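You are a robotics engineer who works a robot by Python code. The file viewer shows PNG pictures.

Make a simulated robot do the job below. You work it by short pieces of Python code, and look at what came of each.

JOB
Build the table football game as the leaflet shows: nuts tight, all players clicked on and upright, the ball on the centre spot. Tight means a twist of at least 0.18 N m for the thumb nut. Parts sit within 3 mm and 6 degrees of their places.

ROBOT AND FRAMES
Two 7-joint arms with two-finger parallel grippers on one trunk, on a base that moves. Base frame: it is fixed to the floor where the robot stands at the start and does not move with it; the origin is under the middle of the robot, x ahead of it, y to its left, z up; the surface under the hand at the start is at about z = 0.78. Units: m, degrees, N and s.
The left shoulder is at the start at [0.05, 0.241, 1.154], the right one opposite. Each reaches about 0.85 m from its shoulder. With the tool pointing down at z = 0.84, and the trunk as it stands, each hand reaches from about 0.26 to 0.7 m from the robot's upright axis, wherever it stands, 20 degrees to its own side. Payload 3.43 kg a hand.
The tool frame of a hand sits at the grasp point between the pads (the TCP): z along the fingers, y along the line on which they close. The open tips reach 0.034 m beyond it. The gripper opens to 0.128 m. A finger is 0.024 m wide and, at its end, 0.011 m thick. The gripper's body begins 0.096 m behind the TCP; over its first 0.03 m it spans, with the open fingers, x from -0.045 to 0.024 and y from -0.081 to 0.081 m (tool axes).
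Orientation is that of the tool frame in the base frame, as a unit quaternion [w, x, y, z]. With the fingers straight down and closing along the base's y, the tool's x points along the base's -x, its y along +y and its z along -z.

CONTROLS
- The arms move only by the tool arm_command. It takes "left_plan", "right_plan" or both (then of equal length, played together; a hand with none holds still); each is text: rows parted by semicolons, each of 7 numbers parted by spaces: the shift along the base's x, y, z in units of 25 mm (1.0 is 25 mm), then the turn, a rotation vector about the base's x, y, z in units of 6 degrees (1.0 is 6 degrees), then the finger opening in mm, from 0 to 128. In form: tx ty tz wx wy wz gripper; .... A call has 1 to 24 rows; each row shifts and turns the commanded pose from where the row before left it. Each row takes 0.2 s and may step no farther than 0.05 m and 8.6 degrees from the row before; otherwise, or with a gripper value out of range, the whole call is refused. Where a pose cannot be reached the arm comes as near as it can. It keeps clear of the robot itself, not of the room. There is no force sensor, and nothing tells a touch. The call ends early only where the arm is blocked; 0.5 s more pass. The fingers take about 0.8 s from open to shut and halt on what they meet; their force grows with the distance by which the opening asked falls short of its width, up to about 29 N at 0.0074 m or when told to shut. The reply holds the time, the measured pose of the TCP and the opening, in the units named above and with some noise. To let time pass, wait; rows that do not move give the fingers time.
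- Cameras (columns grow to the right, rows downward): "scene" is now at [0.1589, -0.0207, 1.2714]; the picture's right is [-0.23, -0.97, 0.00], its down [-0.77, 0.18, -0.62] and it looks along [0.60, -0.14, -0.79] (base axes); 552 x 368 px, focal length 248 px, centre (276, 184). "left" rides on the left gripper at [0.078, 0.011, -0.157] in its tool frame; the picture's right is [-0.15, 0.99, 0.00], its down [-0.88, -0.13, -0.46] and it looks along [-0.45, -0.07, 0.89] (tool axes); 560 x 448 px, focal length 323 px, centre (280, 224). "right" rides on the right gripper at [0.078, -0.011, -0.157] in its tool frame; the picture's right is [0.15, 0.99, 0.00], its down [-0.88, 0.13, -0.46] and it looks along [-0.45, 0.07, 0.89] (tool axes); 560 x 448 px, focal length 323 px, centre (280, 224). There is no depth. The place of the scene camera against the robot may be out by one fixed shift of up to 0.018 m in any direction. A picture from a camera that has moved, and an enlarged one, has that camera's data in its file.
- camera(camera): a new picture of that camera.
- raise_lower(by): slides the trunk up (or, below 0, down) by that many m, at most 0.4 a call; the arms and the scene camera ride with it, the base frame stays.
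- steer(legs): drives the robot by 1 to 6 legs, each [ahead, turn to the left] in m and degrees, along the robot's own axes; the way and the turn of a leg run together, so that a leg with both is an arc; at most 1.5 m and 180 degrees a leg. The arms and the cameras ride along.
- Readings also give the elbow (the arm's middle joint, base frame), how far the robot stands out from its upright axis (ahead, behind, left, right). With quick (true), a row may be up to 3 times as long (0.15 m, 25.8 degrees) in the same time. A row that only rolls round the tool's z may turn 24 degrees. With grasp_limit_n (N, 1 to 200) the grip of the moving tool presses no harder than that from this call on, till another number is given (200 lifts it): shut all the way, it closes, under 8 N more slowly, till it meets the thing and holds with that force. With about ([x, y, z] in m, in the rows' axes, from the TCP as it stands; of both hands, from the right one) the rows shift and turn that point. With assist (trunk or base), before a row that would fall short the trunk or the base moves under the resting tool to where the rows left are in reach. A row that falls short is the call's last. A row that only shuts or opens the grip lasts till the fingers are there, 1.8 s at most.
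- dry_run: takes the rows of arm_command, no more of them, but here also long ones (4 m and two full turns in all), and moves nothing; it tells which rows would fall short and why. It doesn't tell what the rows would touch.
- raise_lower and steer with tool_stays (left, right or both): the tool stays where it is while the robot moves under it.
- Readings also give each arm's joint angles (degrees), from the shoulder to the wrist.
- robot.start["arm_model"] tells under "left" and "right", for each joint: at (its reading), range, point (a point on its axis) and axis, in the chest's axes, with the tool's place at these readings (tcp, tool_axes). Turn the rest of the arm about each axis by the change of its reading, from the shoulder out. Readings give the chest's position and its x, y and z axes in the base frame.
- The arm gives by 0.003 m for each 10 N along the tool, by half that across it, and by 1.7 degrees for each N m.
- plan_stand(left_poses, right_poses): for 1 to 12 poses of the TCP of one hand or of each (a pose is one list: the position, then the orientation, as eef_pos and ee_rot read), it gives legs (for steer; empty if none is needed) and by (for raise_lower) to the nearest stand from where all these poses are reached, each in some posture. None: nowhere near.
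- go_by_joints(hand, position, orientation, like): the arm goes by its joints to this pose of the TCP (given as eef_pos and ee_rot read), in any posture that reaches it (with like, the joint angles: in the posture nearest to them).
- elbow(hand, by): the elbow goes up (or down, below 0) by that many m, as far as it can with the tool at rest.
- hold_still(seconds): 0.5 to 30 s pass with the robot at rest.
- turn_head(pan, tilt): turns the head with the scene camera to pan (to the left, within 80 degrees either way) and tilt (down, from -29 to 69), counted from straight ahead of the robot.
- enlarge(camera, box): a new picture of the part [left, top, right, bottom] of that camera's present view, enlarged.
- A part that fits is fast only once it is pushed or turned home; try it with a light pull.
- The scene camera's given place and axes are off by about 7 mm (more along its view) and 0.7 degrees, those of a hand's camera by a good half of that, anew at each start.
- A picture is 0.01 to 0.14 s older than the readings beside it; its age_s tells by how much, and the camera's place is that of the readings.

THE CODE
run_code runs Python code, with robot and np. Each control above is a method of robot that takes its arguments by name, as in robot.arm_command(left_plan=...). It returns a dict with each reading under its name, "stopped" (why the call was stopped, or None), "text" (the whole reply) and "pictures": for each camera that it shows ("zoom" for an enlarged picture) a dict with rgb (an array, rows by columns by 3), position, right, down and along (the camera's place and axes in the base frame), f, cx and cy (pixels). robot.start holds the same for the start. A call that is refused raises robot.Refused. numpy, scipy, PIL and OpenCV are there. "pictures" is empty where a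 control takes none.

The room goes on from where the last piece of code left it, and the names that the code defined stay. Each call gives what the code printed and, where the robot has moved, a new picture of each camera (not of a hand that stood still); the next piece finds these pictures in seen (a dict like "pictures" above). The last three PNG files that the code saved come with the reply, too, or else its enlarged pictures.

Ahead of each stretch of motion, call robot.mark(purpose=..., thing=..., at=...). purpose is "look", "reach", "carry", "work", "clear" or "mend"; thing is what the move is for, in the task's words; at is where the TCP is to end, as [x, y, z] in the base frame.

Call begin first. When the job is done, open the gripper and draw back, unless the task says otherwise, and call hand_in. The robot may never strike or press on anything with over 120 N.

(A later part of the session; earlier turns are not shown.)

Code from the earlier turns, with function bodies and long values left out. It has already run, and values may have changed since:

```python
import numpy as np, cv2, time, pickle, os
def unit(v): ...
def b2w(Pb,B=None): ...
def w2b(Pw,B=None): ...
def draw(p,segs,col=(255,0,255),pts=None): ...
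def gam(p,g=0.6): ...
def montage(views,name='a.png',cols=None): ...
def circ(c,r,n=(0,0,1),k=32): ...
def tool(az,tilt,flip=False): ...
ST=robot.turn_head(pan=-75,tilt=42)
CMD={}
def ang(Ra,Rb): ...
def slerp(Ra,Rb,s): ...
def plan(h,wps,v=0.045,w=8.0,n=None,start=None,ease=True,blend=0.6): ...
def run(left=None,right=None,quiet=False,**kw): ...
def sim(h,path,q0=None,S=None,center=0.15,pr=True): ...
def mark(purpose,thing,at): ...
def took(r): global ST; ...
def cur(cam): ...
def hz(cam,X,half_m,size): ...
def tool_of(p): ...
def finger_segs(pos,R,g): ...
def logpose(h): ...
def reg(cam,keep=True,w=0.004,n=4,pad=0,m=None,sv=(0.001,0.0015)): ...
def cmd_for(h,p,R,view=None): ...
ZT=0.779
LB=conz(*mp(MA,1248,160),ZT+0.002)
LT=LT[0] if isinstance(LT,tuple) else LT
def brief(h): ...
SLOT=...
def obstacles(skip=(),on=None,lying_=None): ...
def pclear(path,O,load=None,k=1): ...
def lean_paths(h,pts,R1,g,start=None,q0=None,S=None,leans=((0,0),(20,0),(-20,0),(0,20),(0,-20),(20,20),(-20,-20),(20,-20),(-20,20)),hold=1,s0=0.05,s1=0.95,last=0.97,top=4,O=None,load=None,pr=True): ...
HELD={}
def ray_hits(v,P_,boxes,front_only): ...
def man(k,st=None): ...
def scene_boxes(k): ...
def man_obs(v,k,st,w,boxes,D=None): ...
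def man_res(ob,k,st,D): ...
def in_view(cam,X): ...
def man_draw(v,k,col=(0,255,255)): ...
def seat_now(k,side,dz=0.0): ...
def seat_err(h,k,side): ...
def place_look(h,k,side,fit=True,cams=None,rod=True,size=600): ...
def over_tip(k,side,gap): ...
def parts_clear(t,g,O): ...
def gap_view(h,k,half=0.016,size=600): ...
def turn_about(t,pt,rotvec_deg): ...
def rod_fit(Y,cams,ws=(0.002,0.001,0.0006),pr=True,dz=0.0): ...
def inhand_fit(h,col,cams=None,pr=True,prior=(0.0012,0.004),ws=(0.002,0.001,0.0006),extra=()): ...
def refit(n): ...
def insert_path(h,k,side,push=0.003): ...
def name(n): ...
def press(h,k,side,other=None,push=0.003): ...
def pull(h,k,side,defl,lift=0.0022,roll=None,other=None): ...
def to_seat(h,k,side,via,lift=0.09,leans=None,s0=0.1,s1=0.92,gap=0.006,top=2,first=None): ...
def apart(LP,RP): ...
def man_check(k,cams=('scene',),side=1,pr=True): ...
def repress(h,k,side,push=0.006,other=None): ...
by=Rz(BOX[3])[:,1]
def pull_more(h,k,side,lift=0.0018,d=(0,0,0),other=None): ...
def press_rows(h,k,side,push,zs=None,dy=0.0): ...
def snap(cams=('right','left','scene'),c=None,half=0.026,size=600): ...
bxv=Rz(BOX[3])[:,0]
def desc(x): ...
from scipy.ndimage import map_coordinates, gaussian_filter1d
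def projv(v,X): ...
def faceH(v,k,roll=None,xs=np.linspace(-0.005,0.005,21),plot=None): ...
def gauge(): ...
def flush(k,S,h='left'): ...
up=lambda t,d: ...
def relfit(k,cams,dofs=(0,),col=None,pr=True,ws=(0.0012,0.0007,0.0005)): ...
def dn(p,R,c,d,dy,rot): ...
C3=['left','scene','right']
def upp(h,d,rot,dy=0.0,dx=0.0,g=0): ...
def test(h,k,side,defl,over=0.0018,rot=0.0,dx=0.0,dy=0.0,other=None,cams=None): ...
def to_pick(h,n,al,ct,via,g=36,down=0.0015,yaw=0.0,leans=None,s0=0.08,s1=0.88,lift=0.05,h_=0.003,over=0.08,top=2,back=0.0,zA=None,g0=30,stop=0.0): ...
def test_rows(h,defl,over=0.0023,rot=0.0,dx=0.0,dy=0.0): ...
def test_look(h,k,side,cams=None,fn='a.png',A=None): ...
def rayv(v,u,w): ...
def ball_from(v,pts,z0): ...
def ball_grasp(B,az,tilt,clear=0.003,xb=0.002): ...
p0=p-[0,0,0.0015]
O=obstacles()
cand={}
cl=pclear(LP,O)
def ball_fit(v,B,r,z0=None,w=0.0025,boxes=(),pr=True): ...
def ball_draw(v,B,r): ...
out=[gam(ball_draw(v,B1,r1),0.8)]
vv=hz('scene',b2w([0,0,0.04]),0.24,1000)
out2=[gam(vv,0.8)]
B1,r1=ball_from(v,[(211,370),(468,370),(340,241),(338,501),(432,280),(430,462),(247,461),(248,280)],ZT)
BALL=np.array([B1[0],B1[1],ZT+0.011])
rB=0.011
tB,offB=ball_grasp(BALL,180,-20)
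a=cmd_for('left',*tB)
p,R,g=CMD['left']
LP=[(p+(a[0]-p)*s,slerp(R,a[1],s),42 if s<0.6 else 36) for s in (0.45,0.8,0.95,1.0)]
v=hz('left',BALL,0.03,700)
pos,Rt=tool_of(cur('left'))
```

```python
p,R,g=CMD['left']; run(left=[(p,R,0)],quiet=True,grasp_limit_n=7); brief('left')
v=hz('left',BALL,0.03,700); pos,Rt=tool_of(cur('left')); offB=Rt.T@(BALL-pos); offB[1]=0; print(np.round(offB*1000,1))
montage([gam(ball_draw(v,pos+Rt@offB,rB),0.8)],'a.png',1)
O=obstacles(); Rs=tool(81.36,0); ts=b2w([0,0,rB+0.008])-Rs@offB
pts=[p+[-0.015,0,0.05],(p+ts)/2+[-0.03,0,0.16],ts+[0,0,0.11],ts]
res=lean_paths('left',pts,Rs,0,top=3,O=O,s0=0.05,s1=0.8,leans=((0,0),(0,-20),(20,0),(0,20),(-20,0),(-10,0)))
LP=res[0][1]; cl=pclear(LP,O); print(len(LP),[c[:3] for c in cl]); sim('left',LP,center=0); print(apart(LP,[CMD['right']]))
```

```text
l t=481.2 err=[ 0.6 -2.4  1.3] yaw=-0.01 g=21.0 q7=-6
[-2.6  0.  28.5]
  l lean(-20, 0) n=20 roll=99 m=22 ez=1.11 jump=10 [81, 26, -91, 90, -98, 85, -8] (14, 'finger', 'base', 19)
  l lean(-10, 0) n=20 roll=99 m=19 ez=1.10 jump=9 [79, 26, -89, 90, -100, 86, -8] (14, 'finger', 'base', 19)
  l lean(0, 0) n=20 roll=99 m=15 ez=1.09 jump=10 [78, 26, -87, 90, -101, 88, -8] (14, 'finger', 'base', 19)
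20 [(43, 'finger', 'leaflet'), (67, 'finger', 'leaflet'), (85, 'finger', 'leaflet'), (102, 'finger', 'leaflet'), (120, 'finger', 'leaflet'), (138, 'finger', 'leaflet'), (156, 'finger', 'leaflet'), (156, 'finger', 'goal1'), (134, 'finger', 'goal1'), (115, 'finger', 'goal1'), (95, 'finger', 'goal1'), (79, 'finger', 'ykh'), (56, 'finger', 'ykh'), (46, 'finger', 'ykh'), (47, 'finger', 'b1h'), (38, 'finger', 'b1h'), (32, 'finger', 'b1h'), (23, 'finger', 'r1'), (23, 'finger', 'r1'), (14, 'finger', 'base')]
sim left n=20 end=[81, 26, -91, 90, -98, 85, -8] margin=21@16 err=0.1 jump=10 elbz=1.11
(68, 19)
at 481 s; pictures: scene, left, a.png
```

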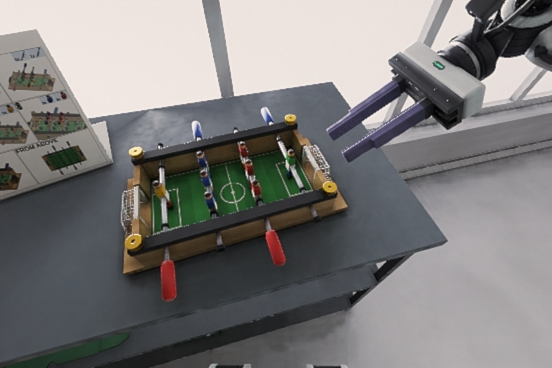

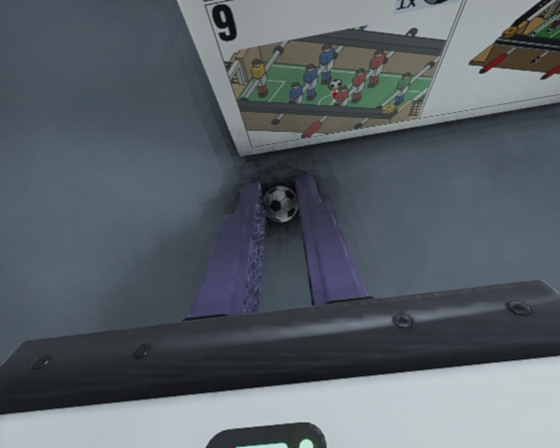

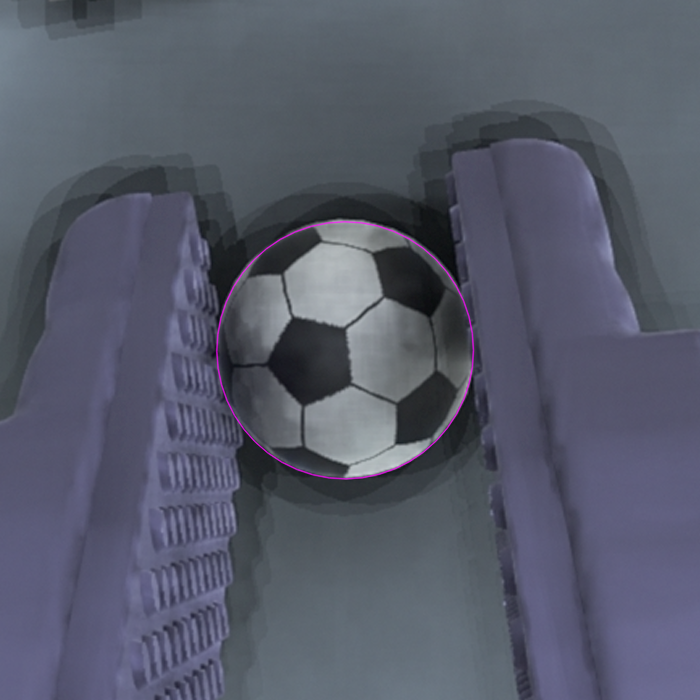

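```python
mark('carry','ball',LP[-1][0]); run(left=LP,quiet=True); brief('left')
reg('left',keep=False); reg('right',keep=False); logpose('left')
pos,Rt=tool_of(cur('left')); Bc=pos+Rt@offB; print('ball in box',np.round(w2b(Bc)*1000,1))
vs=[hz(cm,Bc-[0,0,0.004],0.03,600) for cm in C3]
sp=np.array(circ(b2w([0,0,0]),0.003,(0,0,1),24))
montage([gam(draw(ball_draw(v,Bc,rB),[sp],(0,255,255)),0.8) for v in vs],'a.png',3)
```

```text
l t=485.6 err=[-1.5 -0.5  0.5] yaw=-0.12 g=21.0 q7=-8
left reg n 98 of 98 med 0.016 dv [ 0.56  0.51  0.14 -0.57 -2.   -0.69]
right reg n 97 of 98 med 0.033 dv [ 0.56 -0.23  0.69 -0.54  0.02 -0.46]
left tool-cmd [0.1 0.2 1.1] [ 0.06 -0.05 -0.14] cam-read [1.3 0.5 0.9]
ball in box [ 0.1  0.2 20.1]
at 486 s; pictures: scene, left, a.png
```

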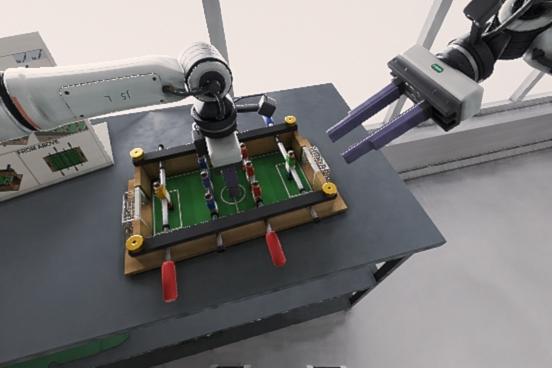

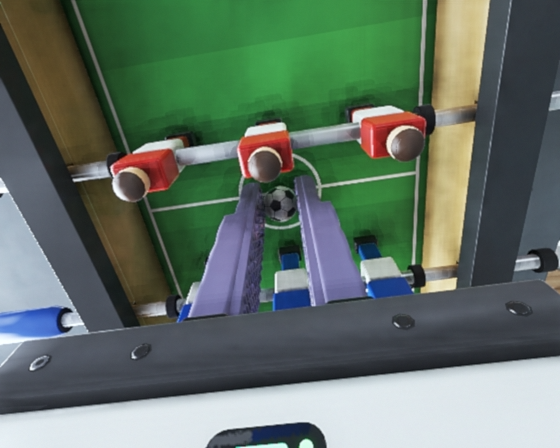

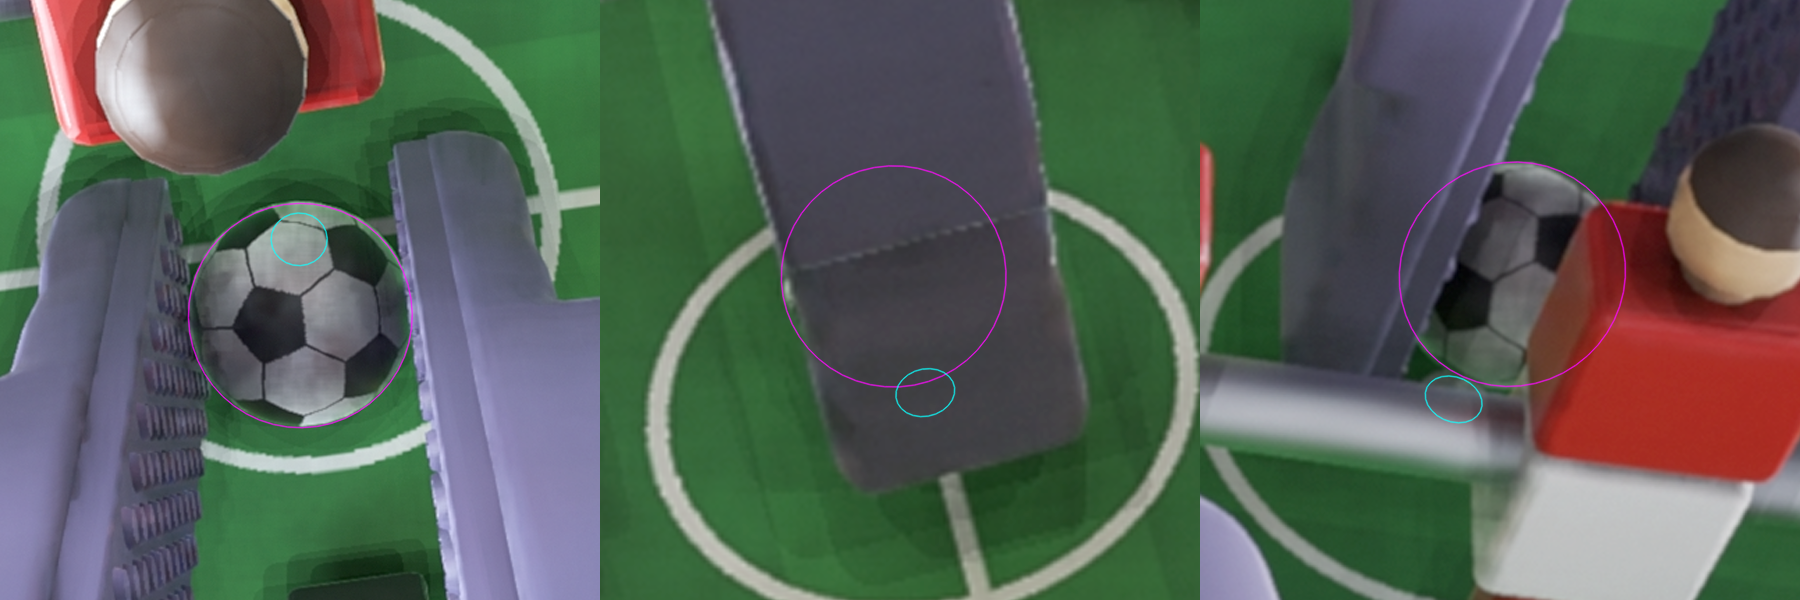

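```python
p,R,g=CMD['left']; d=b2w([0,0,rB-0.0007])-Bc; print(np.round(d*1000,1))
LP=[(p+d*s,R,0) for s in (0.5,0.8,0.93,1.0)]
mark('carry','ball',LP[-1][0]); run(left=LP,quiet=True,grasp_limit_n=3); brief('left')
reg('left',keep=False); reg('right',keep=False); logpose('left'); print('gauge',gauge())
pos,Rt=tool_of(cur('left')); Bc=pos+Rt@offB; print('ball in box',np.round(w2b(Bc)*1000,1))
vs=[hz(cm,Bc-[0,0,0.004],0.03,600) for cm in C3]
montage([gam(draw(ball_draw(v,Bc,rB),[sp],(0,255,255)),0.8) for v in vs],'a.png',3)
```

```text
[-0.1 -0.2 -9.8]
  l t=486.7 err=[0.6 0.3 0.2] yaw=-0.28 g=21.2 q7=-8
left reg n 96 of 96 med 0.019 dv [-0.13  0.07 -0.04 -1.19 -2.69  0.37]
right reg n 94 of 95 med 0.029 dv [ 0.64 -0.26  0.62 -0.4   0.04 -0.39]
left tool-cmd [ 0.3 -0.3  0.8] [-0.02 -0.06 -0.16] cam-read [-0.8 -0.9  1.4]
gauge 0.1
ball in box [ 0.3 -0.5 10.1]
at 487 s; pictures: scene, left, a.png
```

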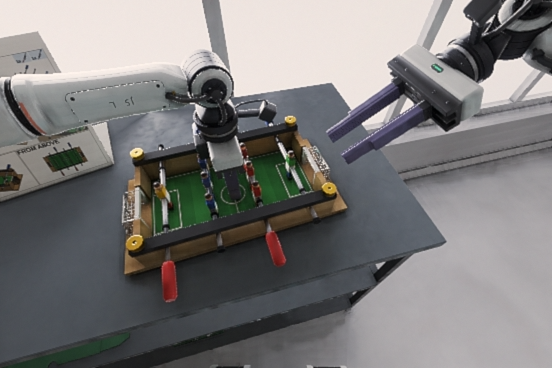

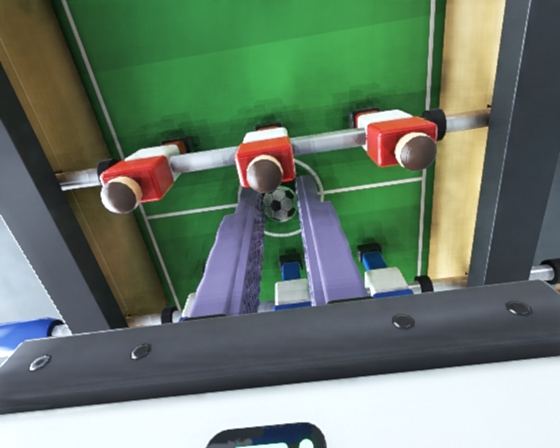

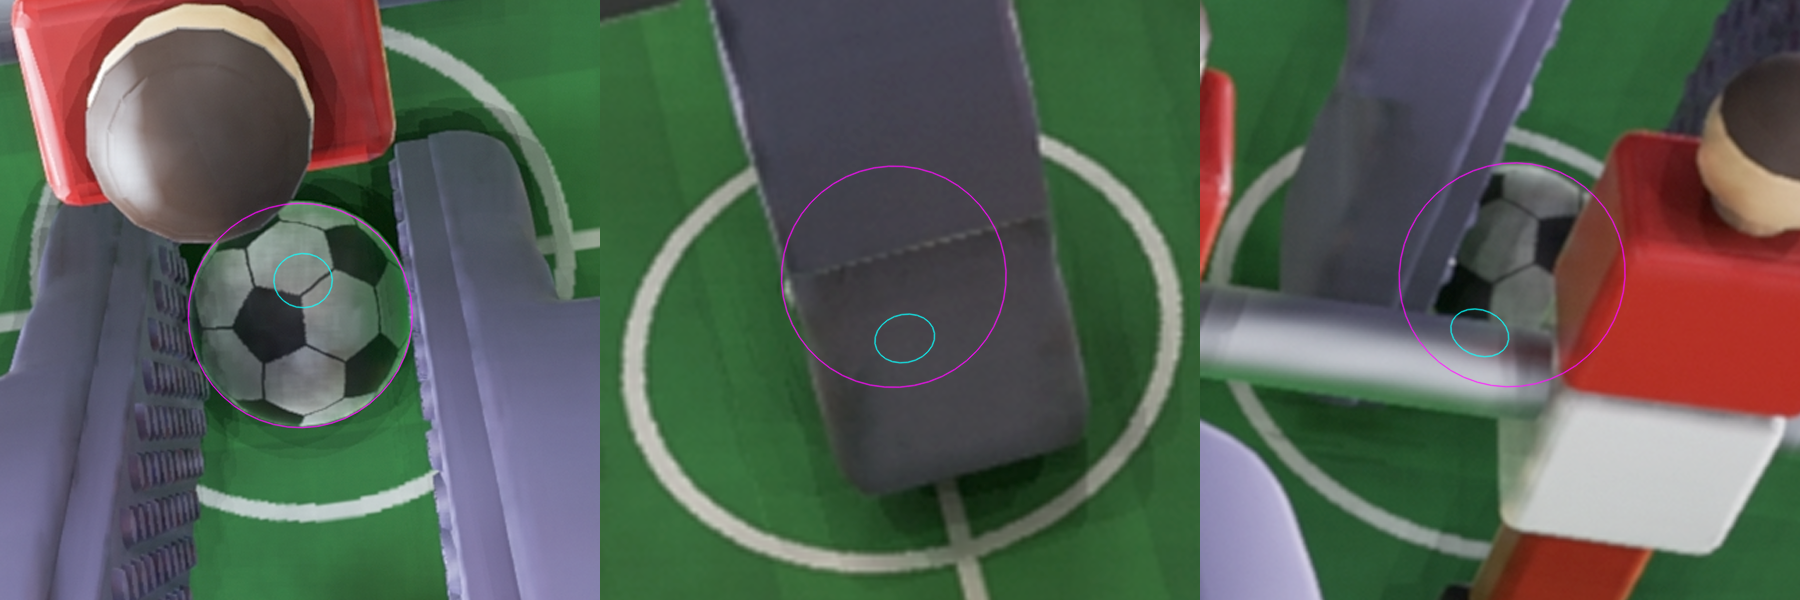

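```python
p,R,g=CMD['left']; d=np.array([0,0,-0.0015])+by*0.0004-bxv*0.0002
run(left=[(p+d*0.6,R,0),(p+d,R,0)],quiet=True); brief('left')
reg('left',keep=False); logpose('left'); print('gauge',gauge())
pos,Rt=tool_of(cur('left')); Bc=pos+Rt@offB; print('ball in box',np.round(w2b(Bc)*1000,1))
vs=[hz(cm,Bc-[0,0,0.004],0.022,700) for cm in ('left','right')]
montage([gam(draw(ball_draw(v,Bc,rB),[sp],(0,255,255)),0.8) for v in vs],'a.png',2)
```

```text
l t=487.1 err=[ 0.8 -0.1  1.7] yaw=-0.28 g=21.2 q7=-8
left reg n 96 of 96 med 0.02 dv [-0.04  0.06 -0.04 -1.11 -2.73  0.47]
left tool-cmd [ 0.5 -0.7  2.3] [-0.01 -0.07 -0.16] cam-read [-0.9 -0.9  1.3]
gauge 0.3
ball in box [ 0.4 -0.4 10. ]
at 487 s; pictures: scene, a.png
```

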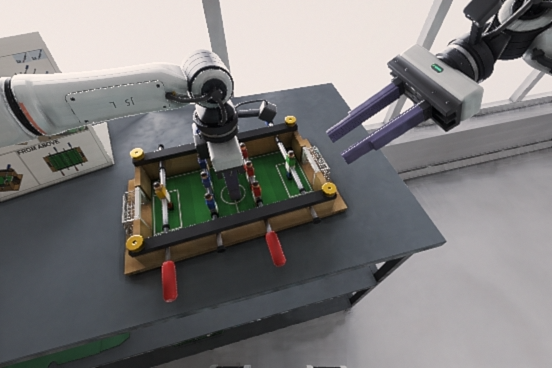

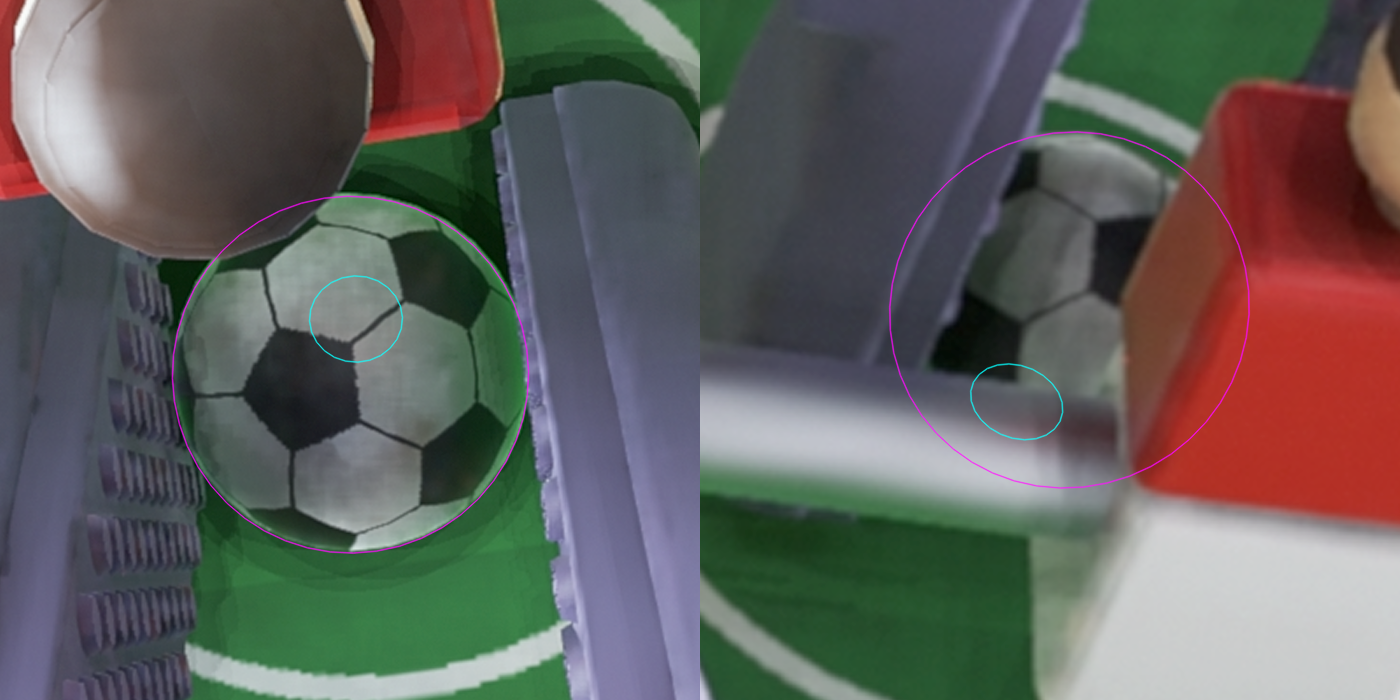

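```python
p,R,g=CMD['left']; p1=p+[0,0,0.0011]
mark('clear','ball',p1); run(left=[(p1,R,0),(p1,R,0),(p1,R,32)],quiet=True); brief('left')
reg('left',keep=False); logpose('left')
B0=b2w([0,0,rB]); vs=[hz(cm,B0,0.022,700) for cm in ('left','right')]
montage([gam(draw(ball_draw(v,B0,rB),[sp],(0,255,255)),0.8) for v in vs],'a.png',2)
```

```text
l t=488.2 err=[ 0.7 -0.1  0.5] yaw=-0.28 g=32.4 q7=-8
left reg n 92 of 92 med 0.013 dv [ 0.18 -0.   -0.03 -0.91 -1.74  0.39]
left tool-cmd [ 0.5 -0.8  1.1] [ 0.01 -0.02 -0.17] cam-read [-0.9 -1.   1.3]
at 488 s; pictures: scene, left, a.png
```

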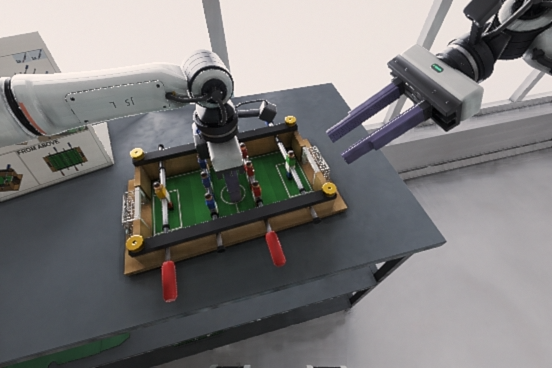

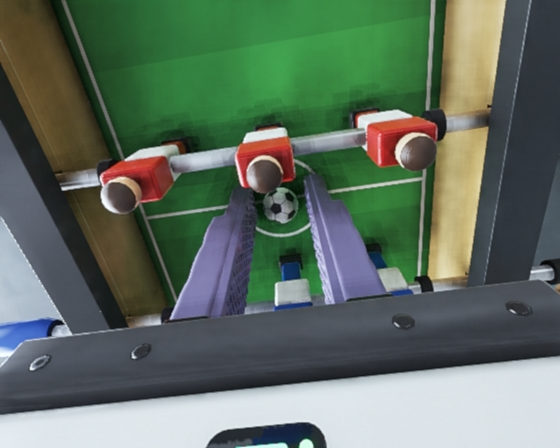

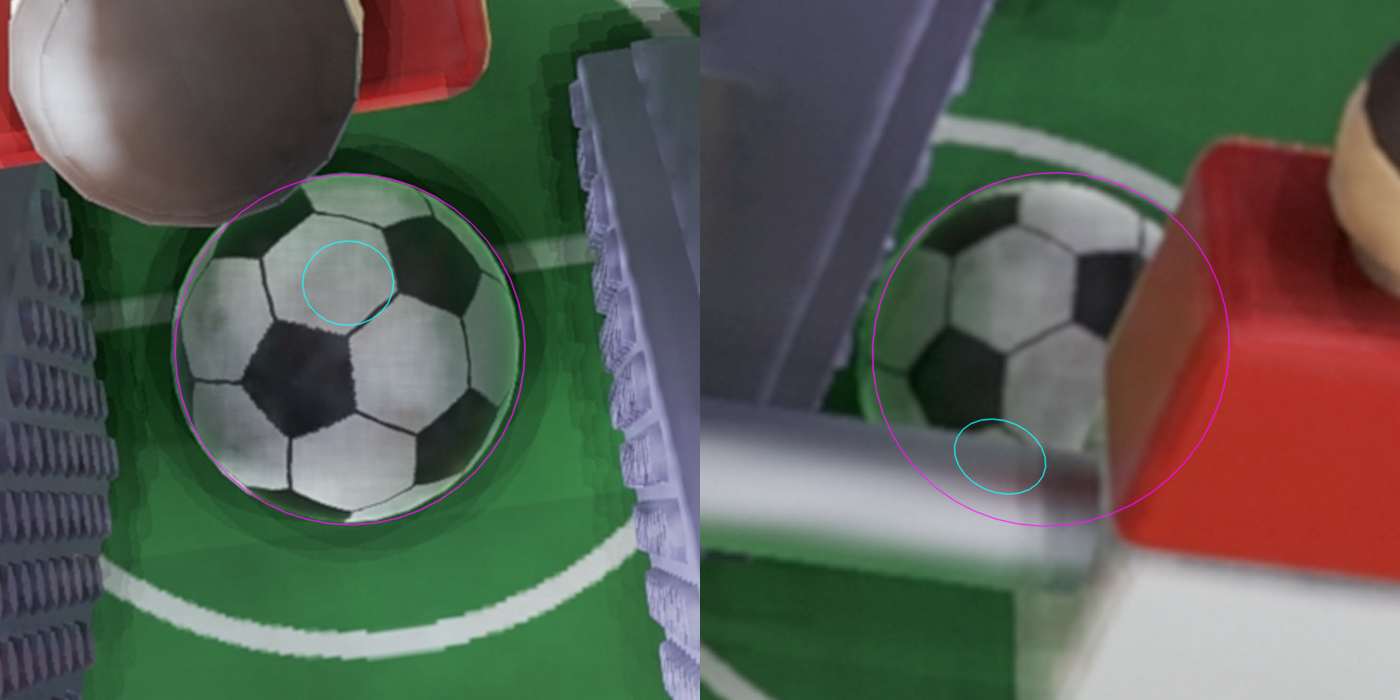

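```python
p,R,g=CMD['left']; endL=b2w([-0.05,0.13,0.21])
LP=plan('left',[(p+[0,0,0.03],R,32),(p+[0,0,0.125],R,32),(endL,R,50)])
cl=pclear(LP,obstacles()); print(len(LP),[c[0] for c in cl],[np.round(w2b(x[0])*1000).astype(int).tolist() for x in LP]); sim('left',LP,center=0); print(apart(LP,[CMD['right']]))
```

```text
8 [24, 24, 30, 43, 56, 71, 82, 87] [[0, -2, 61], [0, -2, 100], [-1, -1, 138], [-7, 15, 165], [-19, 47, 180], [-32, 81, 192], [-45, 116, 205], [-50, 130, 210]]
sim left n=8 end=[93, 52, -78, 117, -81, 102, -5] margin=13@7 err=0.0 jump=7 elbz=1.11
(71, 0)
at 488 s; pictures: none, as the robot has not moved
```

```python
mark('clear','ball',endL); run(left=LP,quiet=True); brief('left')
reg('left',keep=False); reg('right',keep=False)
for Y in (0.135,0.045,-0.045,-0.135): rod_fit(Y,C3)
vs=[hz(cm,B0,0.032,600) for cm in C3]
montage([gam(draw(ball_draw(v,B0,rB),[np.array(circ(b2w([0,0,0]),0.0215,(0,0,1),48))],(0,255,255)),0.8) for v in vs],'a.png',3)
```

```text
l t=490.6 err=[ 1.7 -0.7  0.3] yaw=0.04 g=53.4 q7=-6
left reg n 165 of 165 med 0.054 dv [ 0.3  -0.92  1.    0.99 -0.36 -0.54]
right reg n 132 of 132 med 0.029 dv [ 0.62 -0.28  0.66 -0.36 -0.05 -0.32]
  rod 0.135: dx 1.5 roll -0.2 dy -0.3 dz -0.3  n=313 in=0.86
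  rod 0.045: dx -0.2 roll -1.0 dy 0.5 dz -0.3  n=616 in=0.89
  rod -0.045: dx 0.2 roll -1.2 dy 0.6 dz -0.3  n=436 in=0.82
  rod -0.135: dx -0.7 roll 0.7 dy -0.1 dz 0.0  n=115 in=0.80
at 491 s; pictures: scene, left, a.png
```

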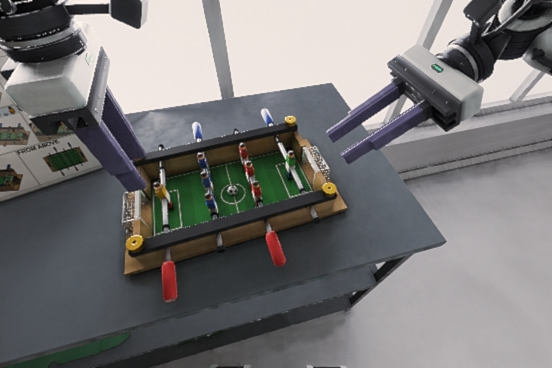

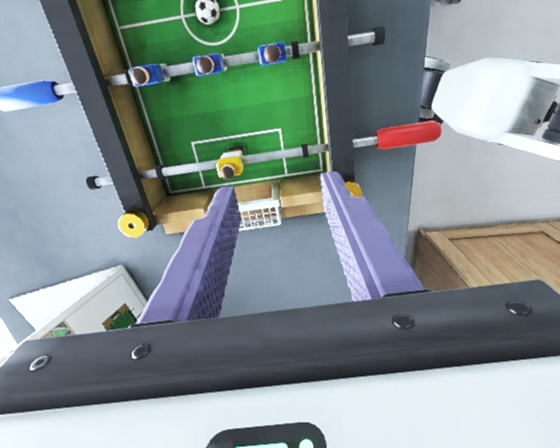

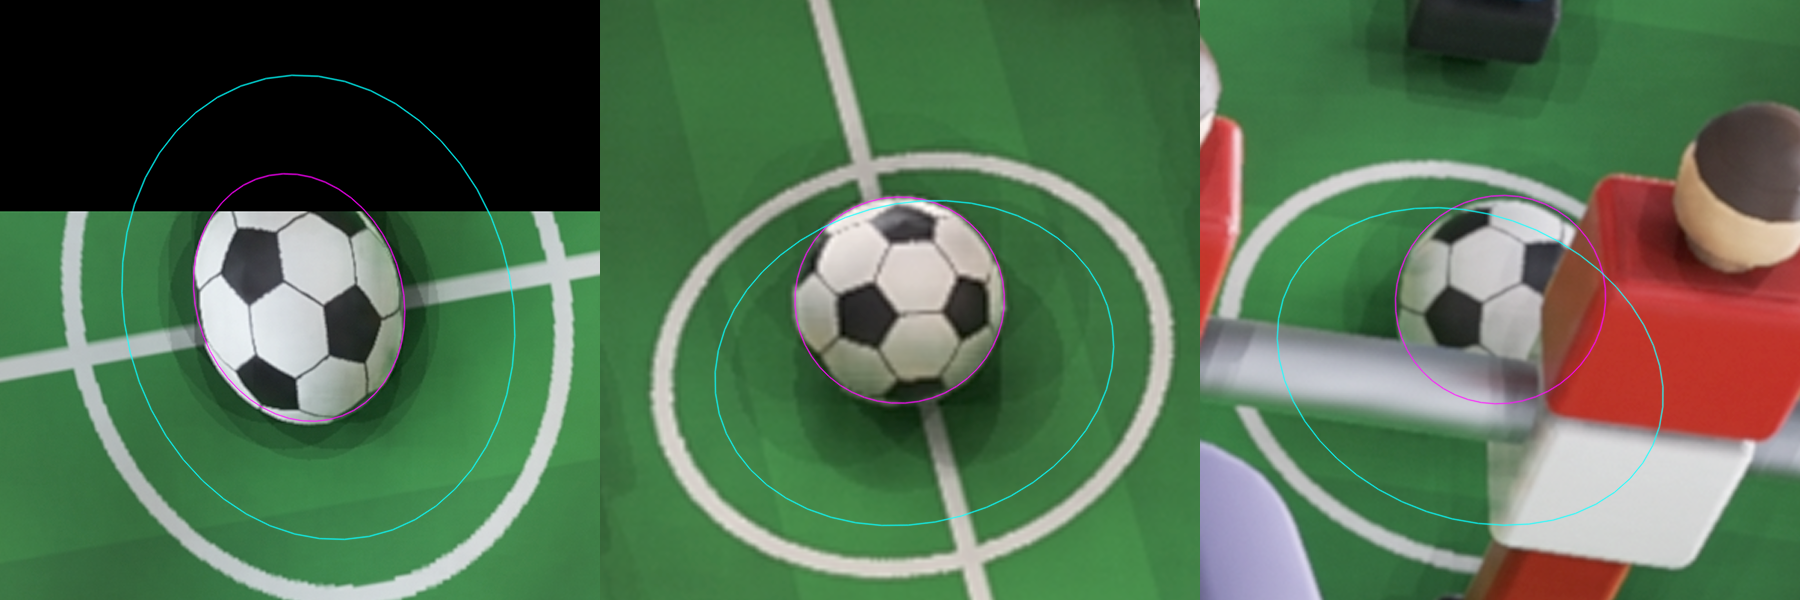

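```python
a0=hz('scene',B0,0.032,500)
took(robot.hold_still(seconds=3))
a1=hz('scene',B0,0.032,500)
montage([gam(ball_draw(v,B0,rB),0.8) for v in (a0,a1)],'a.png',2)
lf=LB+(LT-LB)*0.16+np.array([0,0.07,0])
montage([gam(hz('scene',lf,0.075,850),0.8),gam(hz('scene',b2w([0,0,0.04]),0.25,850),0.8)],'b.png',2)
g_=[hz('scene',b2w([0,s*0.19,0.02]),0.06,560) for s in (1,-1)]+[hz('left',b2w([0,0.19,0.02]),0.06,560)]
n_=[hz('scene',b2w([sx*0.095,sy*0.175,0.075]),0.035,420) for sx in (1,-1) for sy in (1,-1)]
montage([gam(v,0.8) for v in g_],'c.png',3)
for k in SLOT: man_check(k,('scene','right') if k in('yk','b0','b1','b2','r1','r2') else ('scene',))
```

```text
yk: body over hip -0.09 mm
  gk: body over hip 0.52 mm
  b0: body over hip 0.05 mm
  b1: body over hip 0.14 mm
  b2: body over hip 0.15 mm
  r0: body over hip 0.52 mm
  r1: body over hip -0.11 mm
  r2: body over hip -0.24 mm
at 494 s; pictures: scene, left, a.png, b.png, c.png
```

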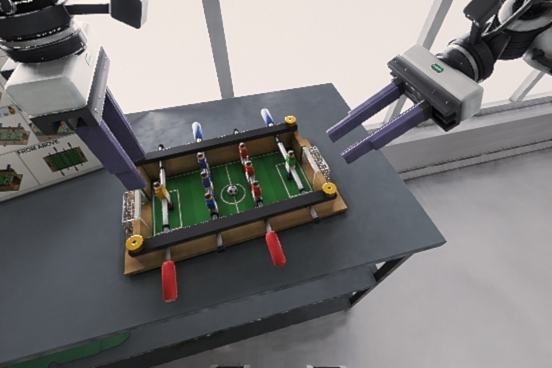

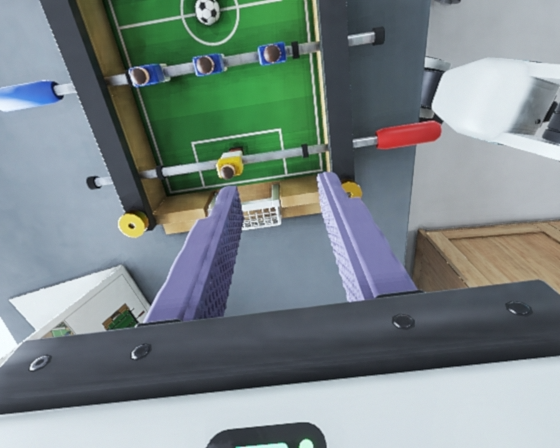

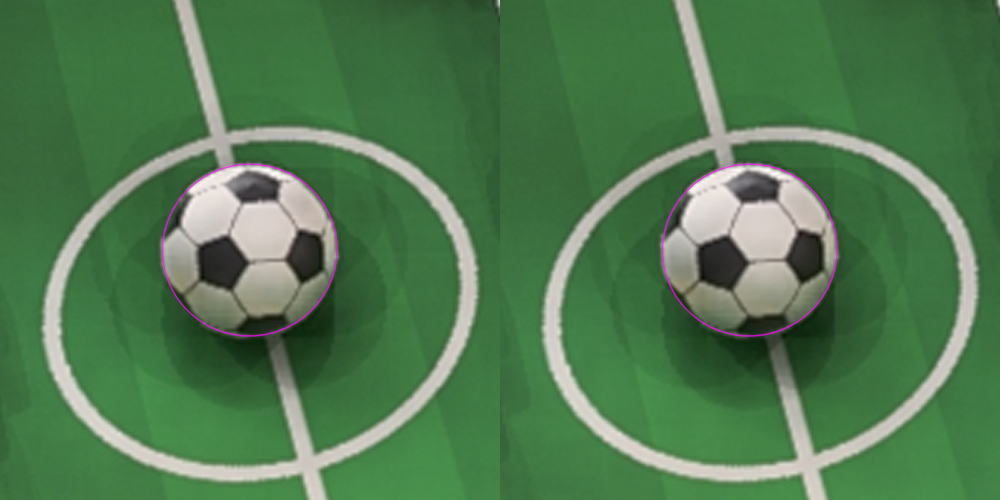

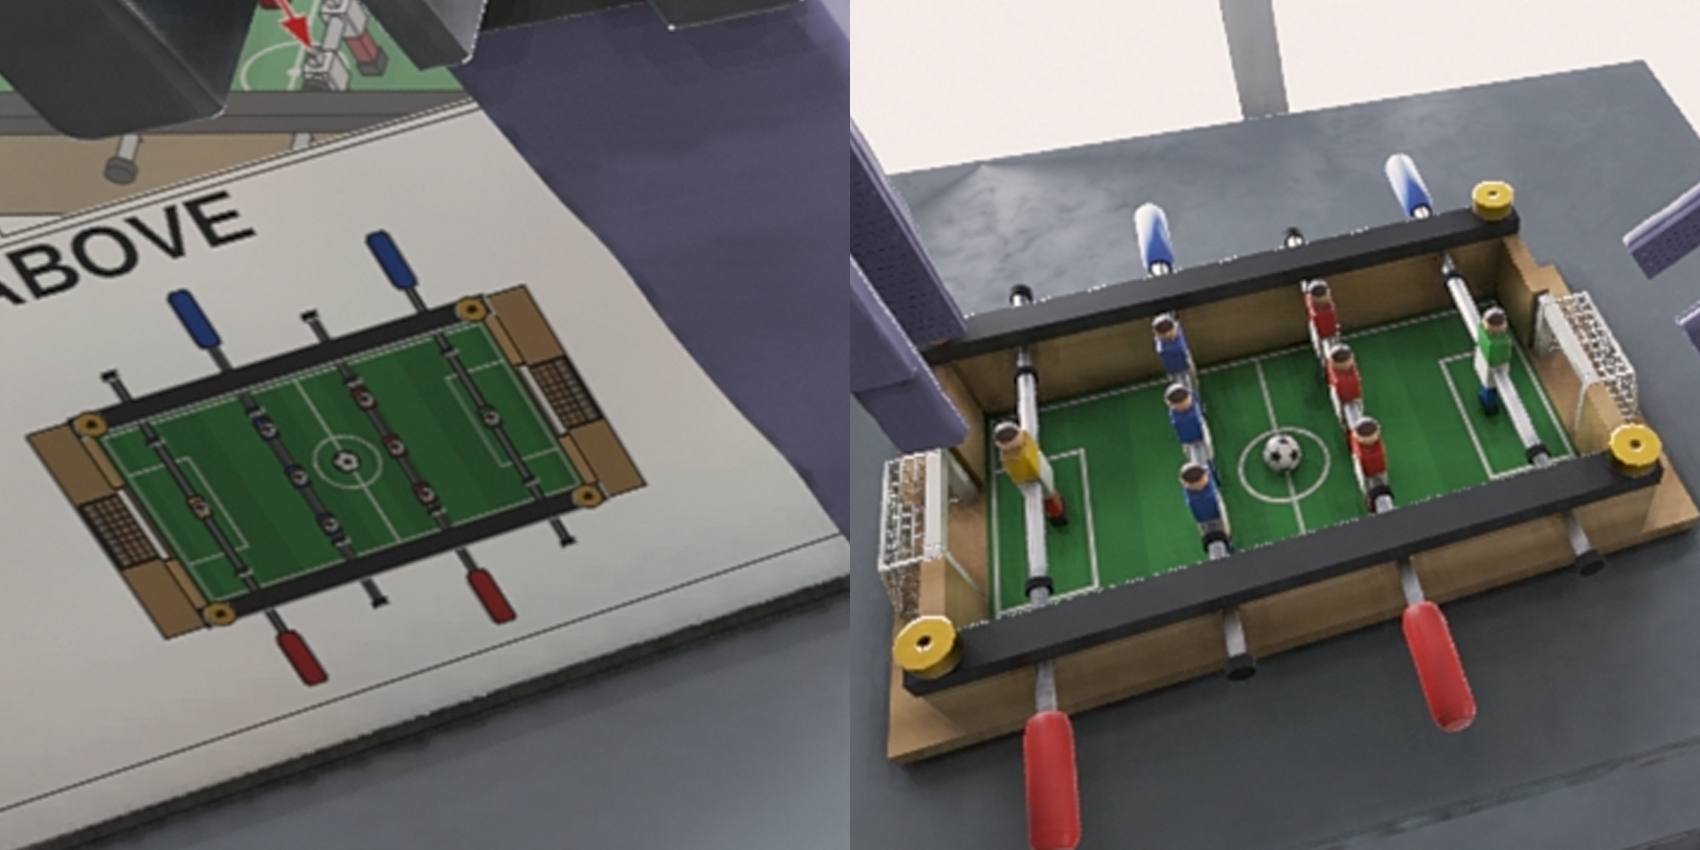

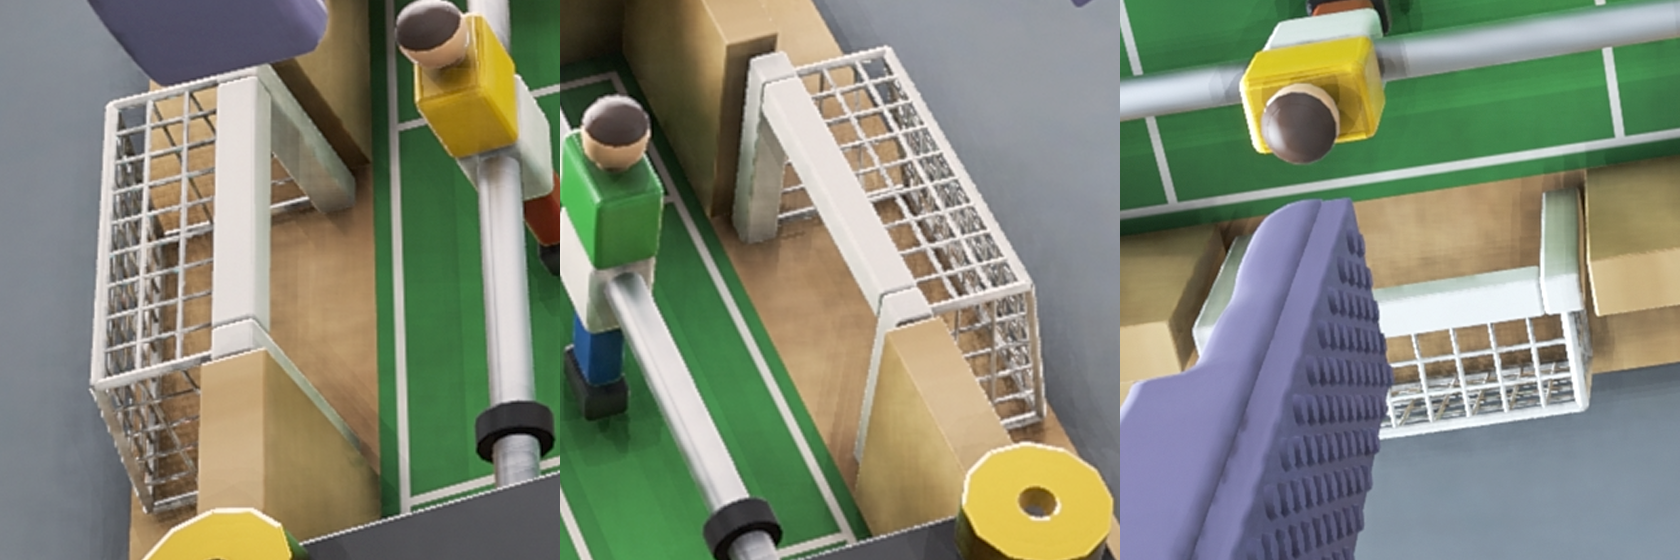

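Request:
hand_in()

```text
Handed in.
```

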